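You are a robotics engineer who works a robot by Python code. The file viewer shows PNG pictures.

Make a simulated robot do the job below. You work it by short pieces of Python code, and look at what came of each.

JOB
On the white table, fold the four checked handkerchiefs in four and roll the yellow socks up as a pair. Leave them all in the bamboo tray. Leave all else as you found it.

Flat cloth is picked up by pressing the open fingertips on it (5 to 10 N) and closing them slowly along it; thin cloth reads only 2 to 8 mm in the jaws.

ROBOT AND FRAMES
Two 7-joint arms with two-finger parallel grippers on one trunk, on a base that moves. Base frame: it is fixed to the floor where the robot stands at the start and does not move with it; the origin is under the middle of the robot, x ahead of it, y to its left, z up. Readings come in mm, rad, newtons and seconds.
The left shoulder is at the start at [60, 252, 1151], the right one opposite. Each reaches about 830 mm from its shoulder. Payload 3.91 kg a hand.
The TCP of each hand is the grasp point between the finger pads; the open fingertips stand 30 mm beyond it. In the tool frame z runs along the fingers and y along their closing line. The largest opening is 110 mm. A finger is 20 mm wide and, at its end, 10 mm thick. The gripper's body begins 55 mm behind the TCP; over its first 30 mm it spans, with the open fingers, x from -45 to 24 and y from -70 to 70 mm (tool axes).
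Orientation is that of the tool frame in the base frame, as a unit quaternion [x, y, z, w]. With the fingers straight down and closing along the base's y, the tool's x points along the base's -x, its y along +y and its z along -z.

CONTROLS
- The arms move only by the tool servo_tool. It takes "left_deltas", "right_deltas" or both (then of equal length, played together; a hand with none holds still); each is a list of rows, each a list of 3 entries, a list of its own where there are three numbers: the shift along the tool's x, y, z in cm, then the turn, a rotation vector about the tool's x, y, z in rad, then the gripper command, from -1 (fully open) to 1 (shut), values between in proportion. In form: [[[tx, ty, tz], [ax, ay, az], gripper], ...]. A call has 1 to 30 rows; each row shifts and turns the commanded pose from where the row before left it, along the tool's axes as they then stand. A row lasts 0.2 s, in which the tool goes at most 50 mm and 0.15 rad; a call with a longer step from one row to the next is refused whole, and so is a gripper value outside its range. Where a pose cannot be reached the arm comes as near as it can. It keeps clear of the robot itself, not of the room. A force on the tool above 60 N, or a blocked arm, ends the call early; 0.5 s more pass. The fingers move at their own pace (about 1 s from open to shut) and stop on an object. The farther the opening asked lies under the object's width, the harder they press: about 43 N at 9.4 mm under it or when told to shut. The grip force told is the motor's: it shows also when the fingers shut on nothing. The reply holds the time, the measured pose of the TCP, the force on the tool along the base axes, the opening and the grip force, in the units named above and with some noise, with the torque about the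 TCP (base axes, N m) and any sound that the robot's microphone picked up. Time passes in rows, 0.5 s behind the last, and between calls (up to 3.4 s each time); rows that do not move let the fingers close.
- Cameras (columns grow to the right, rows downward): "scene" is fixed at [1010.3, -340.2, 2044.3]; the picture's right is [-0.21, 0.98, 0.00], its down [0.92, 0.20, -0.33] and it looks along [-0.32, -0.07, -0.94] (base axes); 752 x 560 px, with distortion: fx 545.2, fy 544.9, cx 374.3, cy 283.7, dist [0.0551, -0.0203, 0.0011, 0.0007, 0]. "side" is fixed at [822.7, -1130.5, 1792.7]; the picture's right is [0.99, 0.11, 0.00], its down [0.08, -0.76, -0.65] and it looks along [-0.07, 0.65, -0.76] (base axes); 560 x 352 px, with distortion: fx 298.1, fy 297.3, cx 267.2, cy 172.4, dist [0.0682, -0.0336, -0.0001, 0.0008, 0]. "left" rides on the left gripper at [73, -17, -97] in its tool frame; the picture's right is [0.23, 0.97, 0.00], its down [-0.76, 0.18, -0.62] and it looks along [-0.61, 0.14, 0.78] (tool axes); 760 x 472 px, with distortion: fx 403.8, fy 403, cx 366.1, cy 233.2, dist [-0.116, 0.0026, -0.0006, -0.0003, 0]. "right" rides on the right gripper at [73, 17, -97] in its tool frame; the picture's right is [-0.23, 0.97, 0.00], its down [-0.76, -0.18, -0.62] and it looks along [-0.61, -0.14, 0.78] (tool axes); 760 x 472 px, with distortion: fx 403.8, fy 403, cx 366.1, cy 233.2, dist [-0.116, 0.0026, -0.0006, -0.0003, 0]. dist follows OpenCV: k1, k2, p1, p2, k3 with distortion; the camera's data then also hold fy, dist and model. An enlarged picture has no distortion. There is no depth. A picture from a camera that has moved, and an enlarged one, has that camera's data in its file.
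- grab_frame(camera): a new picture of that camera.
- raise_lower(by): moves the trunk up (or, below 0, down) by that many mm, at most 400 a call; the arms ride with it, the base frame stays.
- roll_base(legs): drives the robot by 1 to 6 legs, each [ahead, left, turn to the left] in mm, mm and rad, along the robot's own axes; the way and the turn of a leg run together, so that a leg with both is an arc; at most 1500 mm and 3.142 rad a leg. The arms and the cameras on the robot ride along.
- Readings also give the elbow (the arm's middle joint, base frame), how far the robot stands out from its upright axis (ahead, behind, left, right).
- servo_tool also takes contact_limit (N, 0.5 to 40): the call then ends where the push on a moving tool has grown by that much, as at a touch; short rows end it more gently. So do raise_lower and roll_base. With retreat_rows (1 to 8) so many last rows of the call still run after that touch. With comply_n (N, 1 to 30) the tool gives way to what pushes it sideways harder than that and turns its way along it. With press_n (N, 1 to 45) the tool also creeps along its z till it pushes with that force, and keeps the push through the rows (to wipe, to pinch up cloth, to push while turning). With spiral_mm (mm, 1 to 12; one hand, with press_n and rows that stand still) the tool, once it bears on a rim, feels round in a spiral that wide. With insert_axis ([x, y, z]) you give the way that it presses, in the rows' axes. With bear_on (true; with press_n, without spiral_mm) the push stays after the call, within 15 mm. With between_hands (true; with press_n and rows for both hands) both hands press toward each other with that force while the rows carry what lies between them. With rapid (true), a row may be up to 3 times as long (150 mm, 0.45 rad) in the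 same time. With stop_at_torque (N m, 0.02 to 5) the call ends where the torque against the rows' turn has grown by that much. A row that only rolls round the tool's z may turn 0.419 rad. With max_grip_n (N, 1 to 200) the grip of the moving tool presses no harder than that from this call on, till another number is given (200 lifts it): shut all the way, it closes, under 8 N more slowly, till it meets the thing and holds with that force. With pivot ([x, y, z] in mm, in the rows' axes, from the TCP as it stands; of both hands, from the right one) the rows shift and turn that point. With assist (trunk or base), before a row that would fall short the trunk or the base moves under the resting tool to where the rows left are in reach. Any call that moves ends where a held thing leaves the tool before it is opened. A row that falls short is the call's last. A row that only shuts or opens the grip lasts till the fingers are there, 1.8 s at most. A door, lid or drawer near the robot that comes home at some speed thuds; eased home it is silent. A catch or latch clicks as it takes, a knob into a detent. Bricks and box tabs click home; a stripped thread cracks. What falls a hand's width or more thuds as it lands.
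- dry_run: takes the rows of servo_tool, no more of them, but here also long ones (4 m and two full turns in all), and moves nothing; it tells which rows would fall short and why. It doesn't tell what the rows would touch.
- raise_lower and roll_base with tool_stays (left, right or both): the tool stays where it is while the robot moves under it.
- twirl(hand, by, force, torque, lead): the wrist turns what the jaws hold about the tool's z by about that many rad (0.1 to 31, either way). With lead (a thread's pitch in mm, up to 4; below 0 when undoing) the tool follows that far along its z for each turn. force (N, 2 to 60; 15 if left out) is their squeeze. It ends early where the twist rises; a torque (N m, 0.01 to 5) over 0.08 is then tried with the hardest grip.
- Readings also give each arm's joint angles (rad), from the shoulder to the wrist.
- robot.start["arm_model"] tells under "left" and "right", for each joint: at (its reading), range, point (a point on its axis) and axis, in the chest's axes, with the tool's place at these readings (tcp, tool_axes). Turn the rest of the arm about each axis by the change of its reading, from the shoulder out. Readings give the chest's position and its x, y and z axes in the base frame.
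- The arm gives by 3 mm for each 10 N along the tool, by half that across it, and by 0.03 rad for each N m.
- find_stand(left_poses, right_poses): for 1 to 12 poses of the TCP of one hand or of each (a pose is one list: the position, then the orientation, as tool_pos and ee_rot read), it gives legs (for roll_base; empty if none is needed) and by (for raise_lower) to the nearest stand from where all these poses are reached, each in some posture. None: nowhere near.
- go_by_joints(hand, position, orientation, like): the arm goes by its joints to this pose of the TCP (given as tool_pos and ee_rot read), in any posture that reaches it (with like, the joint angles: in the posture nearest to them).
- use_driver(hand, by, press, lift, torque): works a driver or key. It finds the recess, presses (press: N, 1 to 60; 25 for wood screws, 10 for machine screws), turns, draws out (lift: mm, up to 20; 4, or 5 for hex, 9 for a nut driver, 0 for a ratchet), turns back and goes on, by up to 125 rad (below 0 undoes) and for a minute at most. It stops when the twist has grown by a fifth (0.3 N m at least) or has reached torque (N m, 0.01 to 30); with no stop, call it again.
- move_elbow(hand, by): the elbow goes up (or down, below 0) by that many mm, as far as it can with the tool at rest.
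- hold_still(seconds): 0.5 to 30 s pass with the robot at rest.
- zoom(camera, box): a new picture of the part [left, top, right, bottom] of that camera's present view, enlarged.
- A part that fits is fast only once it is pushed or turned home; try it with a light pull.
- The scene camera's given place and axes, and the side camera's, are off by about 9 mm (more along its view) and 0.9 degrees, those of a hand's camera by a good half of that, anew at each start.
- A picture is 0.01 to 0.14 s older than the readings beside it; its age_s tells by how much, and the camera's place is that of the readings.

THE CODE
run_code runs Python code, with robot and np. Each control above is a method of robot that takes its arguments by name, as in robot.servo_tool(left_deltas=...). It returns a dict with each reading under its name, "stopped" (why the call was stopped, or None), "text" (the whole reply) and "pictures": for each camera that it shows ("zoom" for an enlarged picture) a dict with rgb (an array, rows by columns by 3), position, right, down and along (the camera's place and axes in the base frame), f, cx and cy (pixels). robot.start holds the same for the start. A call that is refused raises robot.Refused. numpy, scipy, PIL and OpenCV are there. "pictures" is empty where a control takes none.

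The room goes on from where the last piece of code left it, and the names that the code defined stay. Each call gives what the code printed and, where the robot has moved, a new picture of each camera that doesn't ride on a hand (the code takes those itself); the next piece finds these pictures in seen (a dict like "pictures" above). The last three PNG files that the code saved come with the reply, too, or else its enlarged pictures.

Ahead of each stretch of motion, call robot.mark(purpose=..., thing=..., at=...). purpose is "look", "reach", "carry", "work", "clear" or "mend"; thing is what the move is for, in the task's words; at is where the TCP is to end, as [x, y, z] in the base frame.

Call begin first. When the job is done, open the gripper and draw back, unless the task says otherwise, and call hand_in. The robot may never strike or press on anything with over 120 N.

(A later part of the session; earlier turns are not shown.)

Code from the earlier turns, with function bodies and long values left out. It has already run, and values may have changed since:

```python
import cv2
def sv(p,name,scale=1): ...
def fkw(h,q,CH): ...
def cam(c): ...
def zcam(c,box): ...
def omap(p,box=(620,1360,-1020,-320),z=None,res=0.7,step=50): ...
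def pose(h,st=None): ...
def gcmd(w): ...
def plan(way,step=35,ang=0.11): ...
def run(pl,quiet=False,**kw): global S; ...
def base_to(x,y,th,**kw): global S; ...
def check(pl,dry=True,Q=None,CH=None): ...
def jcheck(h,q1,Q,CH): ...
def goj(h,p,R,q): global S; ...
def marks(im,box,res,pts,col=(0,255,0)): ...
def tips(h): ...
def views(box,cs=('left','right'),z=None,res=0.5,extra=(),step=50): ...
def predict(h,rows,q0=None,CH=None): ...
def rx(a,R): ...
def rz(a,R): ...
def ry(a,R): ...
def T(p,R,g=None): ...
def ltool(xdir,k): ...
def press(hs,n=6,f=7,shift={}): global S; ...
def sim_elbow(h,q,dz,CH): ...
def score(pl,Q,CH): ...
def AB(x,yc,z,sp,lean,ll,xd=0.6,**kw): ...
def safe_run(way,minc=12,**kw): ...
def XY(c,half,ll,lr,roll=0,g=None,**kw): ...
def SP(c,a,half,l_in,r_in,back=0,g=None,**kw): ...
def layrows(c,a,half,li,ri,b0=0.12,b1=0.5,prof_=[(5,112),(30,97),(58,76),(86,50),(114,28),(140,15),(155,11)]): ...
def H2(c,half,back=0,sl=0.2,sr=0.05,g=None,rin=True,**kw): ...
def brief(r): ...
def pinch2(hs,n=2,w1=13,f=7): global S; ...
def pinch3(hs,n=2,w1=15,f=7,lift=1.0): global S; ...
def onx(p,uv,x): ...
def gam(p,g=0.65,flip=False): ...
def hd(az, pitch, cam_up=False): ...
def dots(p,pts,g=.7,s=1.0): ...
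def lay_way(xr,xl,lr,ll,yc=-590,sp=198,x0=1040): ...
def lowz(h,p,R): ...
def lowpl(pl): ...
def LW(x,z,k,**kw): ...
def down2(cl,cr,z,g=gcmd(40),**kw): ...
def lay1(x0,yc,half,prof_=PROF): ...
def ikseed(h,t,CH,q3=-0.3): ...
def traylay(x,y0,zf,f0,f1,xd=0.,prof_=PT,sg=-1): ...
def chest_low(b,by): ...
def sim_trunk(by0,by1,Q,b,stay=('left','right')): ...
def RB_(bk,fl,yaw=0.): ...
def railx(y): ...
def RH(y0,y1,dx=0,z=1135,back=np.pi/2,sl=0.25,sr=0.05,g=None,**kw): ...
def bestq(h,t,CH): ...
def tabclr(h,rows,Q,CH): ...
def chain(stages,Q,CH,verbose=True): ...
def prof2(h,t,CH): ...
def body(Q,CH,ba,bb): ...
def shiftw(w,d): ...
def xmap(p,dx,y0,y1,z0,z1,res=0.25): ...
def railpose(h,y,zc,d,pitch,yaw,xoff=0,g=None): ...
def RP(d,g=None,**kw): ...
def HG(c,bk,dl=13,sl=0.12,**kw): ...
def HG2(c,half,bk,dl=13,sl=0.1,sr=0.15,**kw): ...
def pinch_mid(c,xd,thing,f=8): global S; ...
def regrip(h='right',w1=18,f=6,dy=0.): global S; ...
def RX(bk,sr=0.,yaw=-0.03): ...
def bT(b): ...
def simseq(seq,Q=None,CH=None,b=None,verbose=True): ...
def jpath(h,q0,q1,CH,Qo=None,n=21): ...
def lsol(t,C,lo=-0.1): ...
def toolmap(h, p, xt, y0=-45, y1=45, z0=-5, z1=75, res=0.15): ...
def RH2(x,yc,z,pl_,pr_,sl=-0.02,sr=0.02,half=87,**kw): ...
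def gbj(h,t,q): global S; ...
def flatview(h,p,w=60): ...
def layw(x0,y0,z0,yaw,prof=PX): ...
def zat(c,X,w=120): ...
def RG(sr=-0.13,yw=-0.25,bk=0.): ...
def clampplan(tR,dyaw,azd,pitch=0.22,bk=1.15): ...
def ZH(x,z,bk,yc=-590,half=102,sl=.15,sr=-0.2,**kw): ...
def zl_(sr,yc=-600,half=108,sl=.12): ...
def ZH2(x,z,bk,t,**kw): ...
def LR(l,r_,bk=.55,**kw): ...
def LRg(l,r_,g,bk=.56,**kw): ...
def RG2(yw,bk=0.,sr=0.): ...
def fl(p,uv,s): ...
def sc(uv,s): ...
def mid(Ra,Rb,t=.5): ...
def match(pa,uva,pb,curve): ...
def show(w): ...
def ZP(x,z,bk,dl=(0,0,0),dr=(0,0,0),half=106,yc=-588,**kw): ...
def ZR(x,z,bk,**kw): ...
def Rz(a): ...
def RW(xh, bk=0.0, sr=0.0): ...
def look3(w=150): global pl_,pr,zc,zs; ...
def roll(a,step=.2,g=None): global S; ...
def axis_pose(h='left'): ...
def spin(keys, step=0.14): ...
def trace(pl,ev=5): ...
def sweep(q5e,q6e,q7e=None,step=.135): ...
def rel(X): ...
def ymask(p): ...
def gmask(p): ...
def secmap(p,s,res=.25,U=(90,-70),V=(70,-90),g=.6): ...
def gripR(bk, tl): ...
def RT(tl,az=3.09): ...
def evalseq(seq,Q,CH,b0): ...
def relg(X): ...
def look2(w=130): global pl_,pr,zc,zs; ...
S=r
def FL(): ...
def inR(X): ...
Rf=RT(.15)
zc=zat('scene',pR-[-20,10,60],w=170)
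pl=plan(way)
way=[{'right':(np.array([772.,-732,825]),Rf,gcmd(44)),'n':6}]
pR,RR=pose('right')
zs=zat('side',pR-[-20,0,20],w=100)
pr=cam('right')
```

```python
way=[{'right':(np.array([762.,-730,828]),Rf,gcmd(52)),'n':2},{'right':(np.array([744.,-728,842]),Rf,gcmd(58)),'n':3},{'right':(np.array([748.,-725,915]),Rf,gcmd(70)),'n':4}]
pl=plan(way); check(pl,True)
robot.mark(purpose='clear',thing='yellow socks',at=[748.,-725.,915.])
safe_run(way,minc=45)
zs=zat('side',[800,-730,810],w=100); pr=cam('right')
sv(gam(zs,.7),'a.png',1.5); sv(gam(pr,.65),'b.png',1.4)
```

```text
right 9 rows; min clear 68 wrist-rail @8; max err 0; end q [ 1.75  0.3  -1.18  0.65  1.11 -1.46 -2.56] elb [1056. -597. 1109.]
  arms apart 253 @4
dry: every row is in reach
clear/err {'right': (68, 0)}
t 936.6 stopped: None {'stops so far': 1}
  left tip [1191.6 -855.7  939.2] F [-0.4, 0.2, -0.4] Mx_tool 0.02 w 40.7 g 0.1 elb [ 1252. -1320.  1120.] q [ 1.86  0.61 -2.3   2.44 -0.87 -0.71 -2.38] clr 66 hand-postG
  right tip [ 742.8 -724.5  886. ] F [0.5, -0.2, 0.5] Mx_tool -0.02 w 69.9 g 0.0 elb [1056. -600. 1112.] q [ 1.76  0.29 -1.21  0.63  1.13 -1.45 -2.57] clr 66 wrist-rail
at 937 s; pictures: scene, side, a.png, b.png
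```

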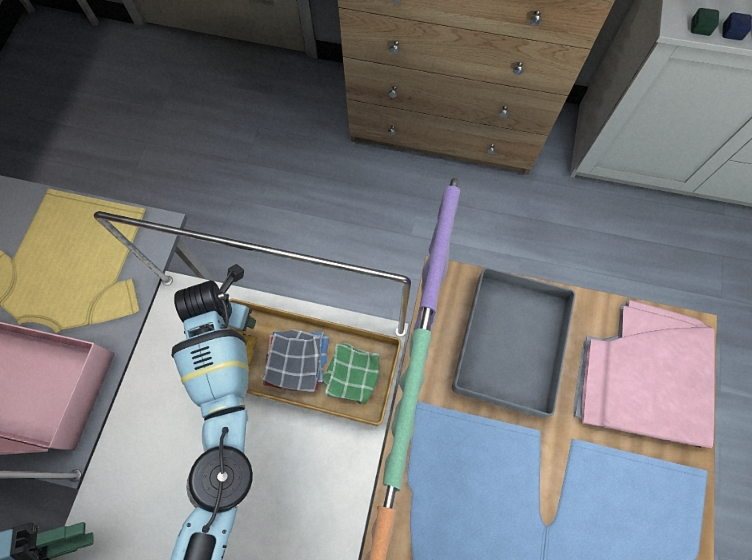

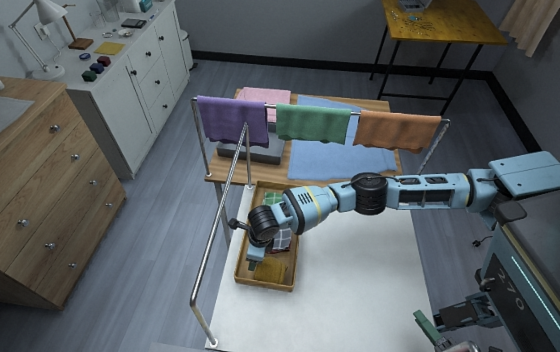

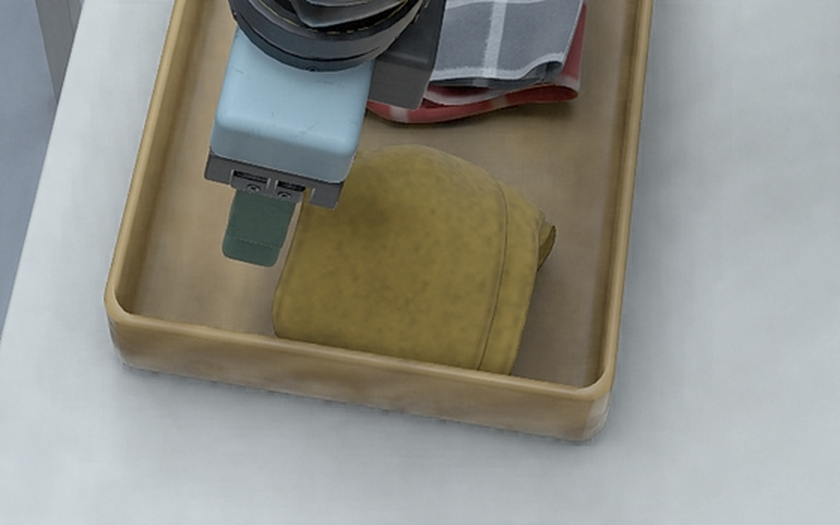

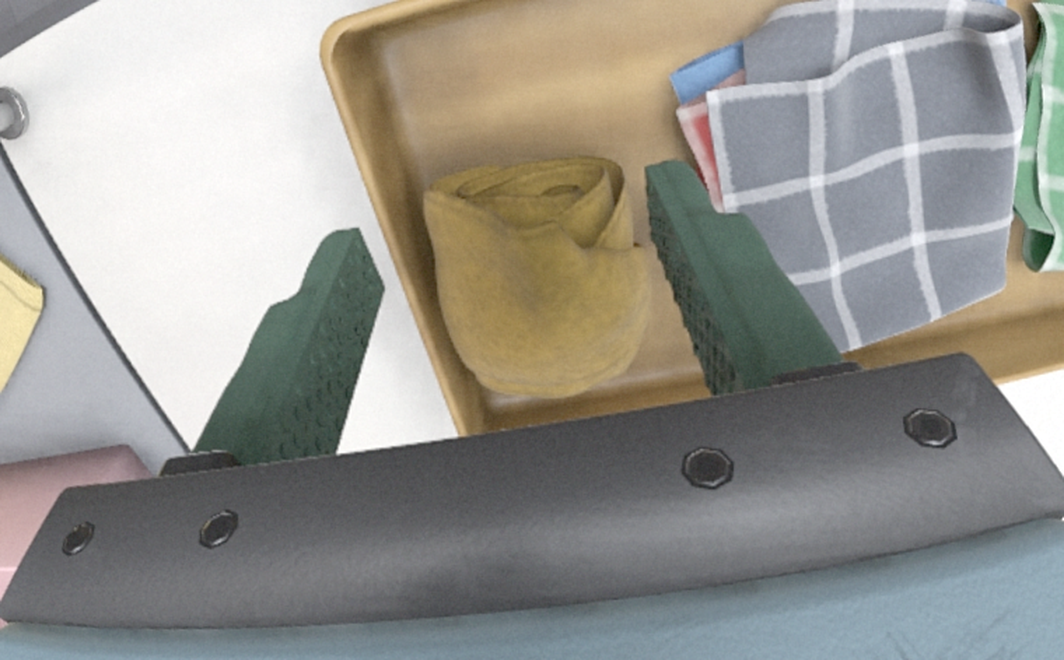

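```python
z1=zcam('right',(280,80,500,300))
way=[{'right':(np.array([850.,-715,965]),Rf,gcmd(80))},{'right':(np.array([1090.,-690,960]),RT(.15,2.75),gcmd(80))}]
pl=plan(way); check(pl,True)
robot.mark(purpose='clear',thing='yellow socks',at=[1090.,-690.,960.])
safe_run(way,minc=45)
zc=zat('scene',[790,-570,800],w=250); zs=zat('side',[790,-620,800],w=150)
sv(gam(z1,.6),'a.png',1.2); sv(gam(zc,.8),'b.png',1.5); sv(gam(zs,.8),'c.png',1.8)
```

```text
right 11 rows; min clear -7 elbow-towel @10; max err 0; end q [ 1.48  0.91 -1.12  2.4   1.26 -1.88 -1.18] elb [1133. -401. 1076.]
  arms apart 180 @10
dry: every row is in reach
clear/err {'right': (-7, 0)}
NOT RUN
right 11 rows; min clear -7 elbow-towel @10; max err 0; end q [ 1.48  0.91 -1.12  2.4   1.26 -1.88 -1.18] elb [1133. -401. 1076.]
  arms apart 180 @10
at 937 s; pictures: scene, side, a.png, b.png, c.png
```

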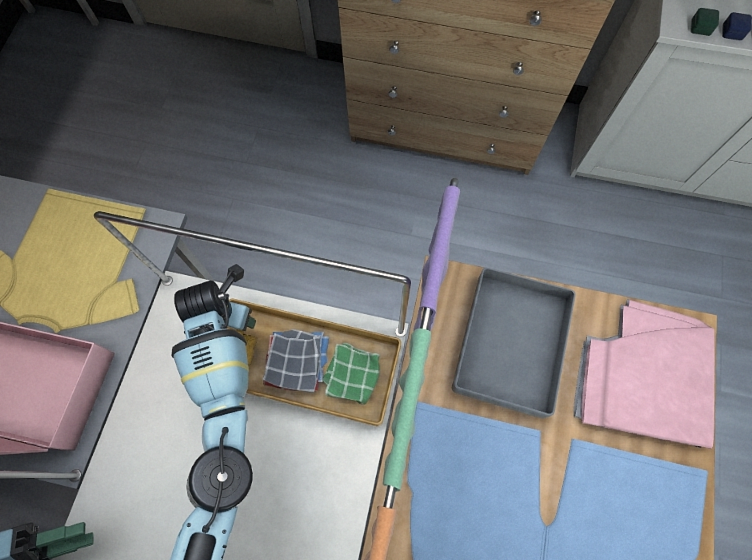

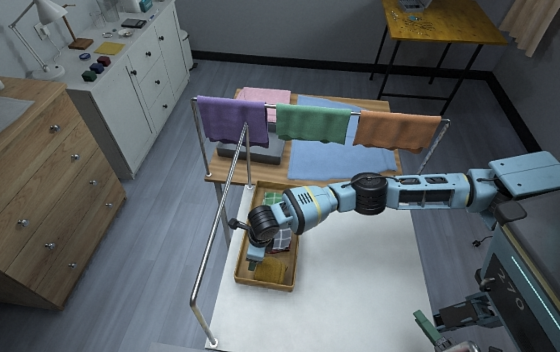

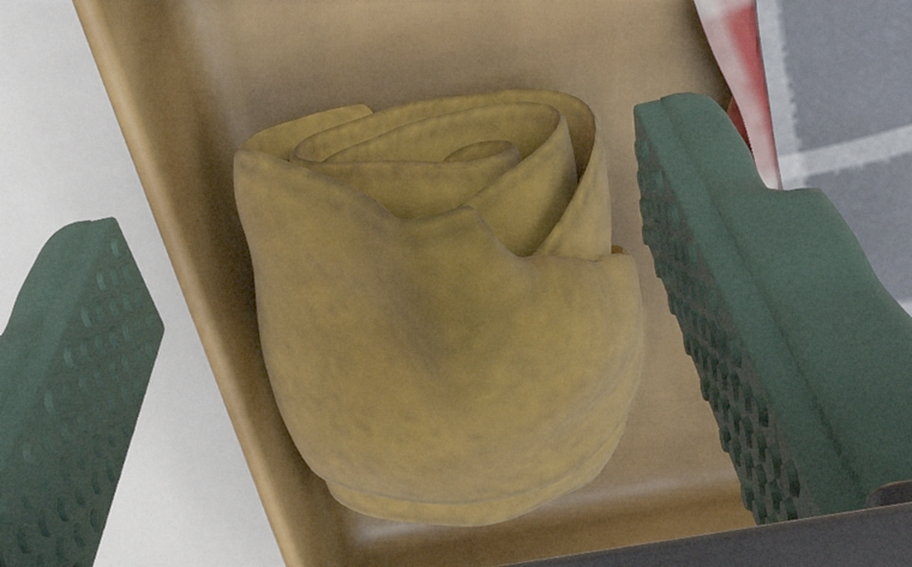

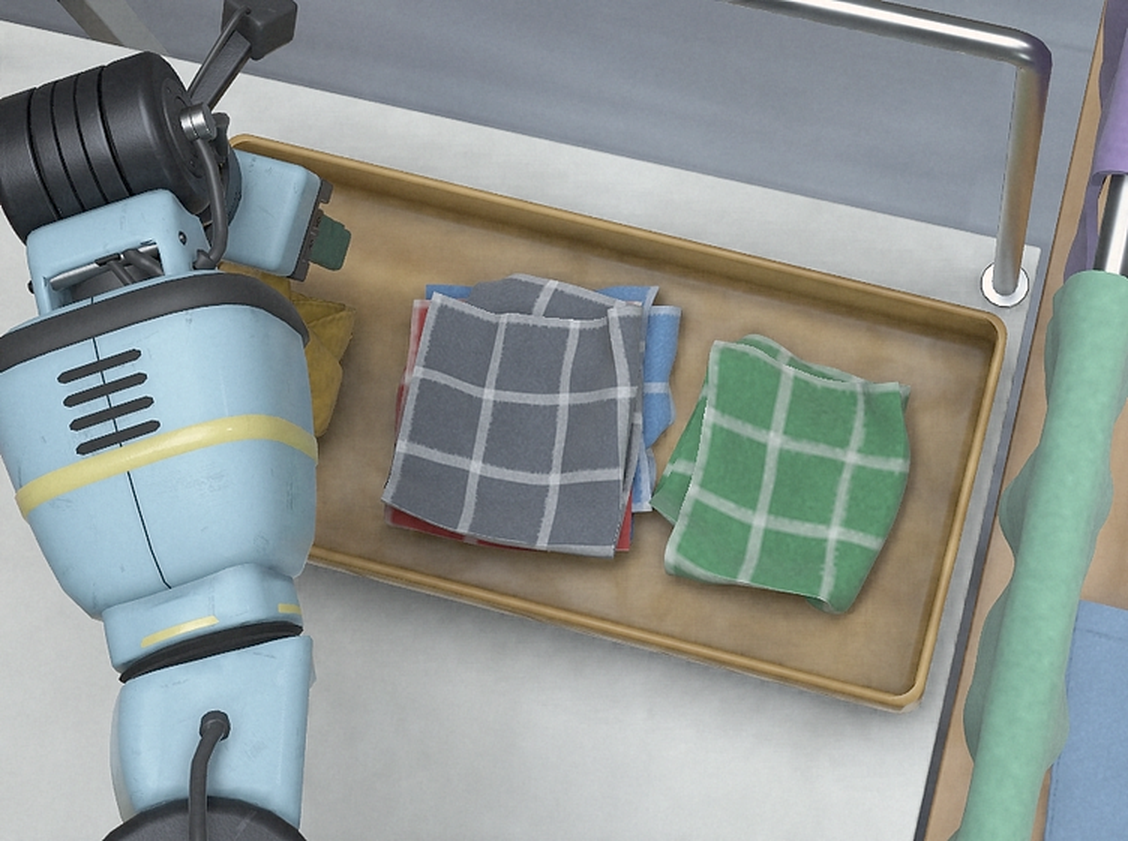

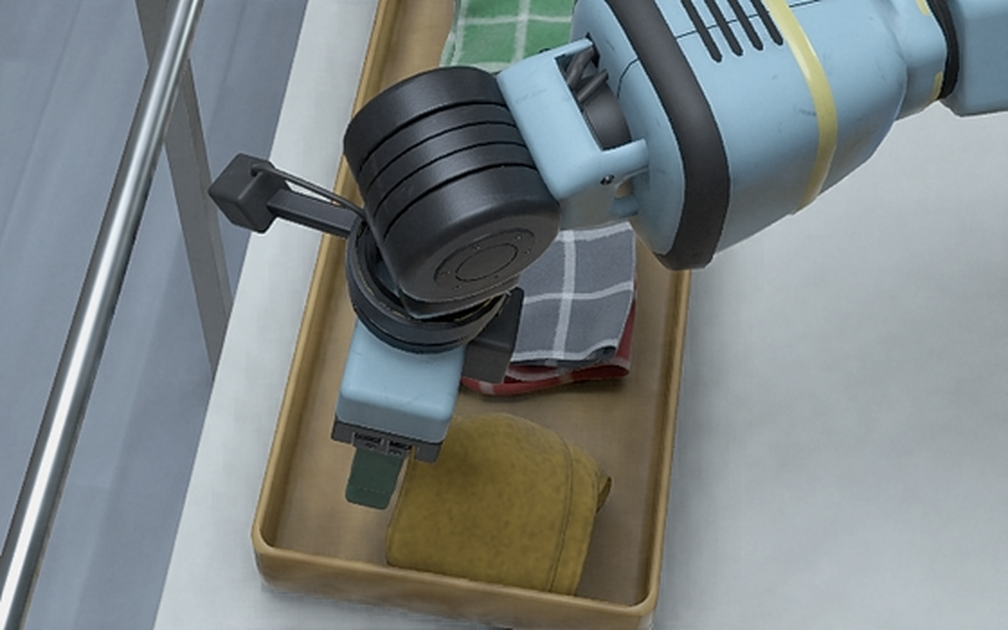

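```python
bn=np.array(S['robot x, y, heading'],float); bn[2]%=2*np.pi
bt=(1800.,-835.,float(bn[2]))
Qe,Ce,_=simseq([('base',bt)],b=bn)
pe,Re,_=fkw('right',Qe['right'],Ce)
robot.mark(purpose='clear',thing='yellow socks',at=[float(v) for v in pe])
base_to(*bt)
zc=zat('scene',[790,-570,800],w=250); zs=zat('side',[790,-620,800],w=150)
sv(gam(zc,.8),'b.png',1.6); sv(gam(zs,.8),'c.png',1.8)
```

```text
base [1800.   -835.      3.36] {'left': '65 hand-postG tip [1501. -858.  939.]', 'right': '66 wrist-rail tip [1053. -726.  886.]'}
base [1799.3, -834.0, -2.933]
t 939.4 stopped: None {'stops so far': 1}
  left tip [1501.8 -858.4  939.1] F [-0.3, -0.1, -0.3] Mx_tool 0.02 w 40.7 g 0.2 elb [ 1560. -1323.  1120.] q [ 1.86  0.61 -2.3   2.44 -0.87 -0.71 -2.39] clr 366 hand-postG
  right tip [1053.4 -726.2  885.8] F [0.2, -0.2, 0.6] Mx_tool -0.01 w 69.9 g 0.0 elb [1367. -602. 1112.] q [ 1.76  0.29 -1.21  0.63  1.13 -1.45 -2.57] clr 192 hand-postG
at 939 s; pictures: scene, side, b.png, c.png
```

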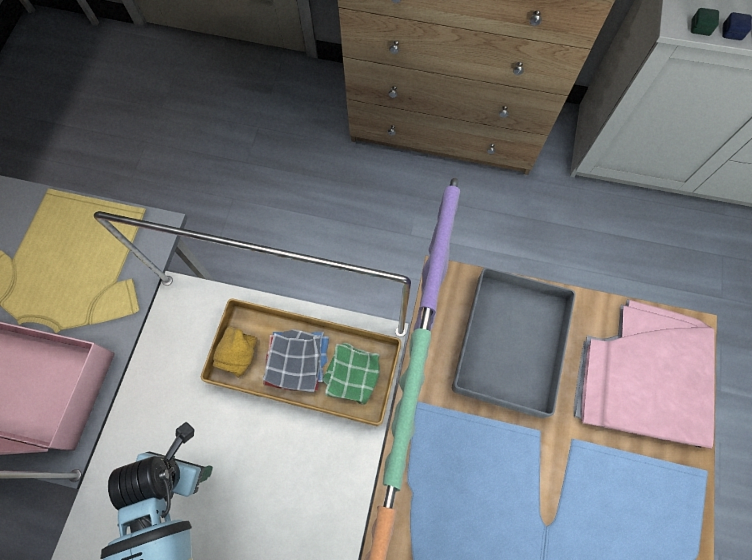

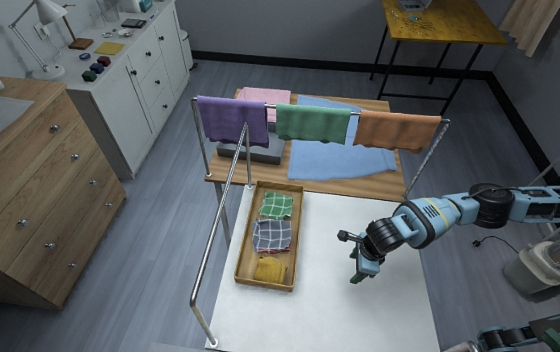

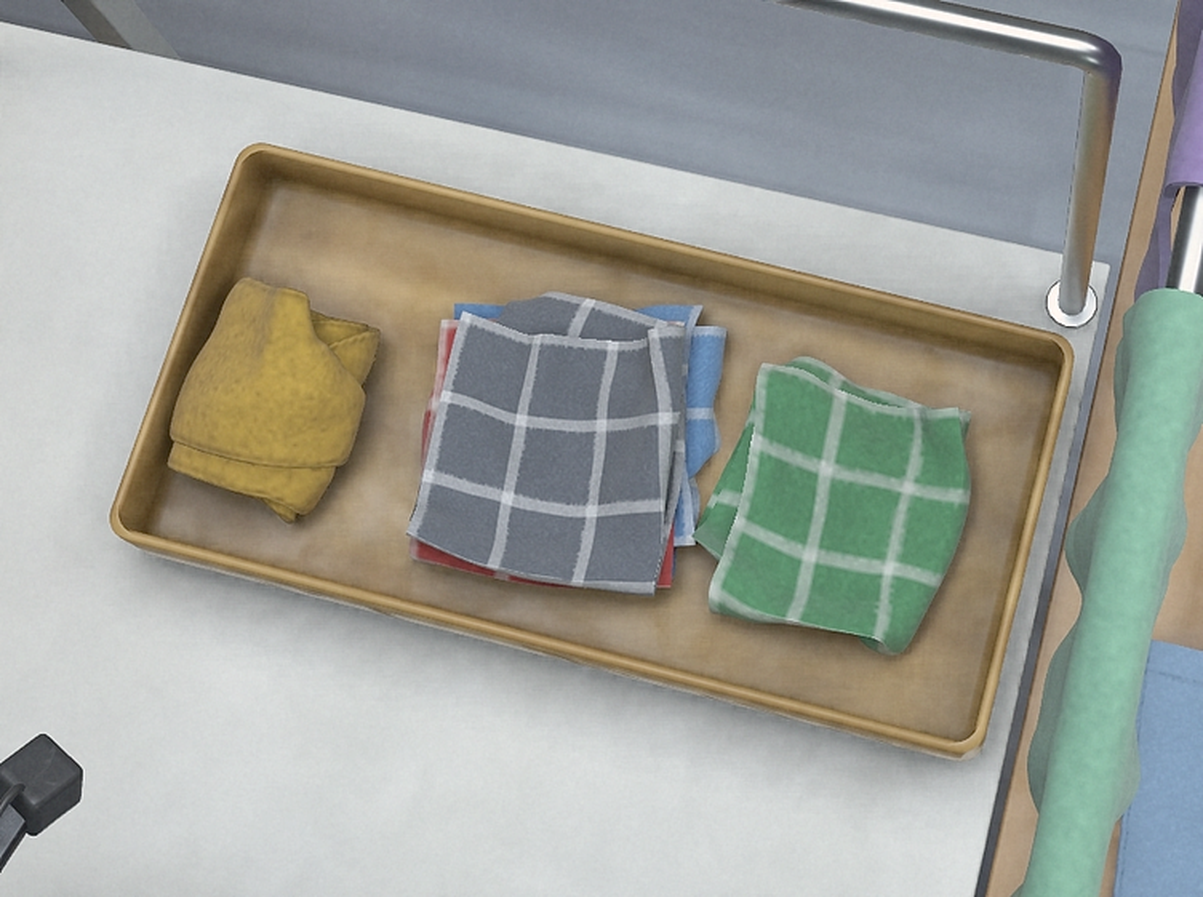

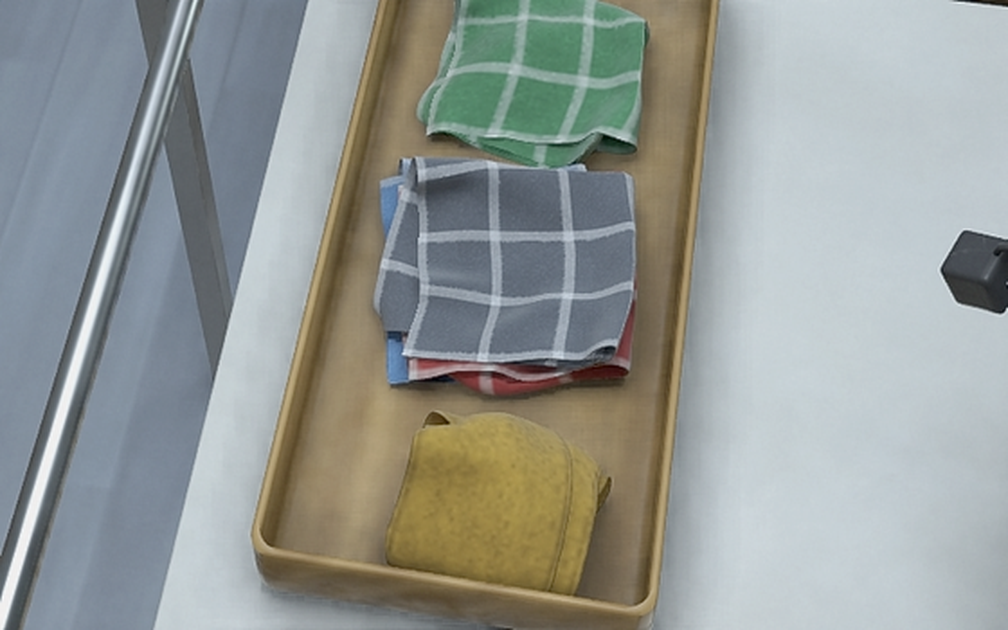

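```python
r=robot.hold_still(seconds=4); S=r
zc2=zat('scene',[790,-570,800],w=250)
print('change in tray view', np.abs(cv2.GaussianBlur(zc2['rgb'],(7,7),0).astype(float)-cv2.GaussianBlur(zc['rgb'],(7,7),0)).max())
p0s=robot.start['pictures']; n1=cam('scene'); n2=cam('side')
sv(np.hstack([p0s['scene']['rgb'],n1['rgb']]),'a.png'); sv(np.hstack([p0s['side']['rgb'],n2['rgb']]),'b.png',1.4)
sv(omap(zc2,(660,920,-820,-340),805,.4,20),'c.png')
```

```text
change in tray view 23.0
at 943 s; pictures: scene, side, a.png, b.png, c.png
```

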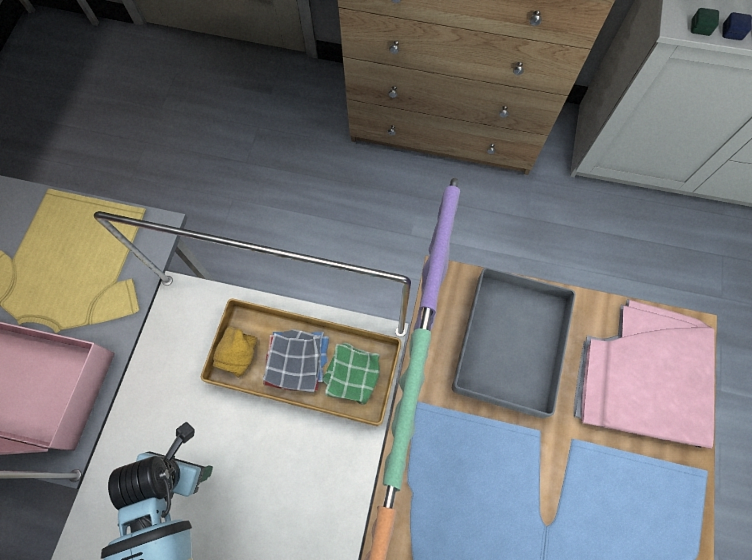

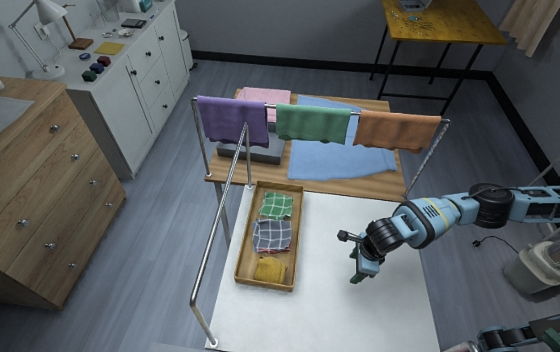

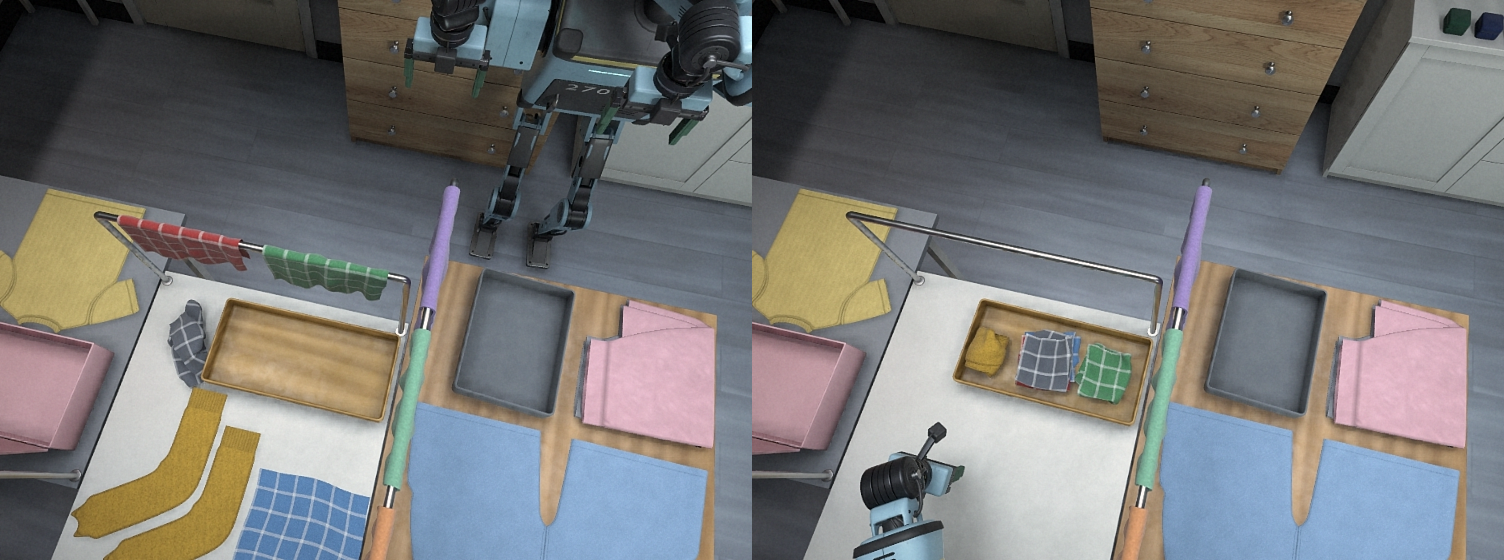

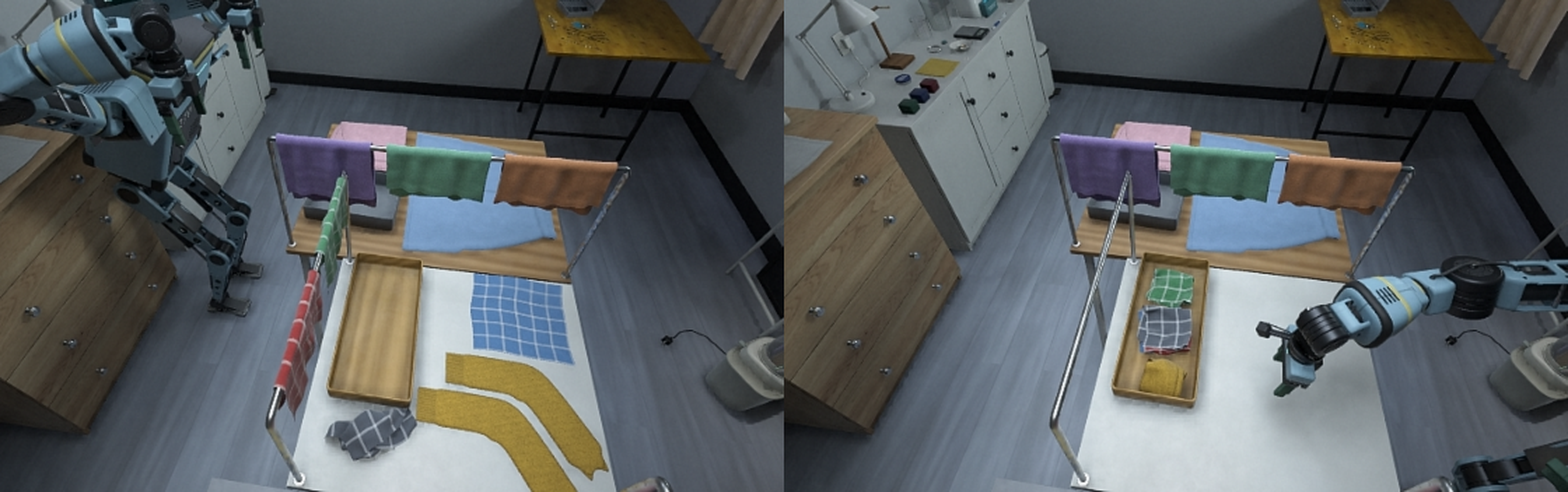

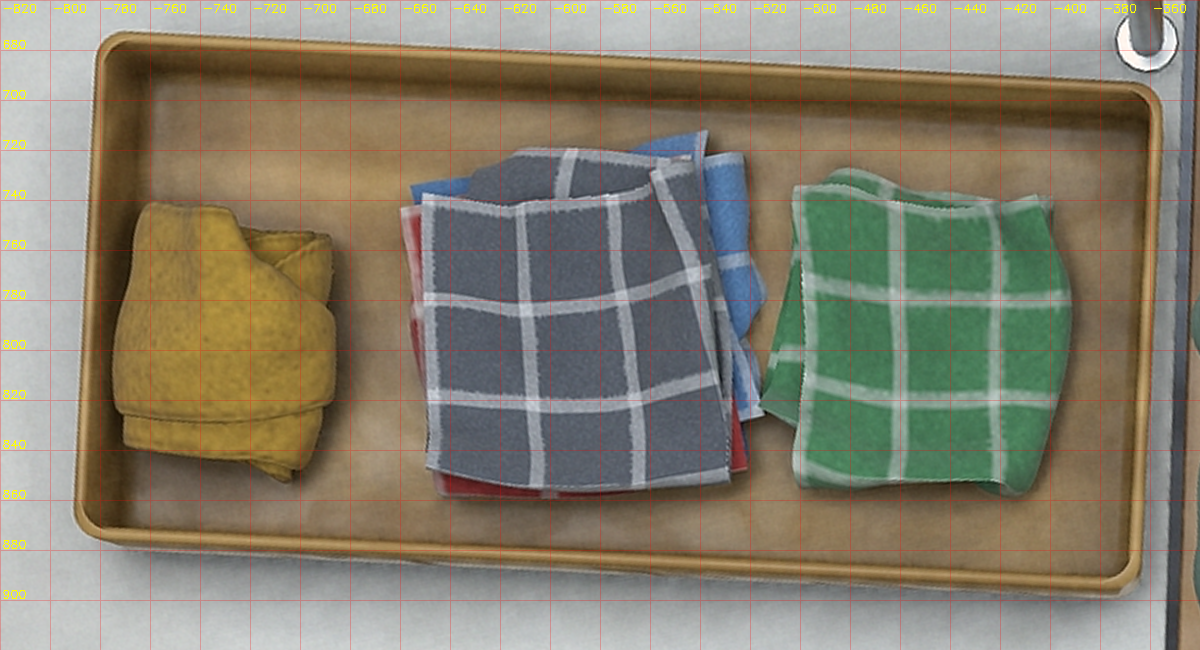

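Request:
hand_in()

```text
Handed in.
```

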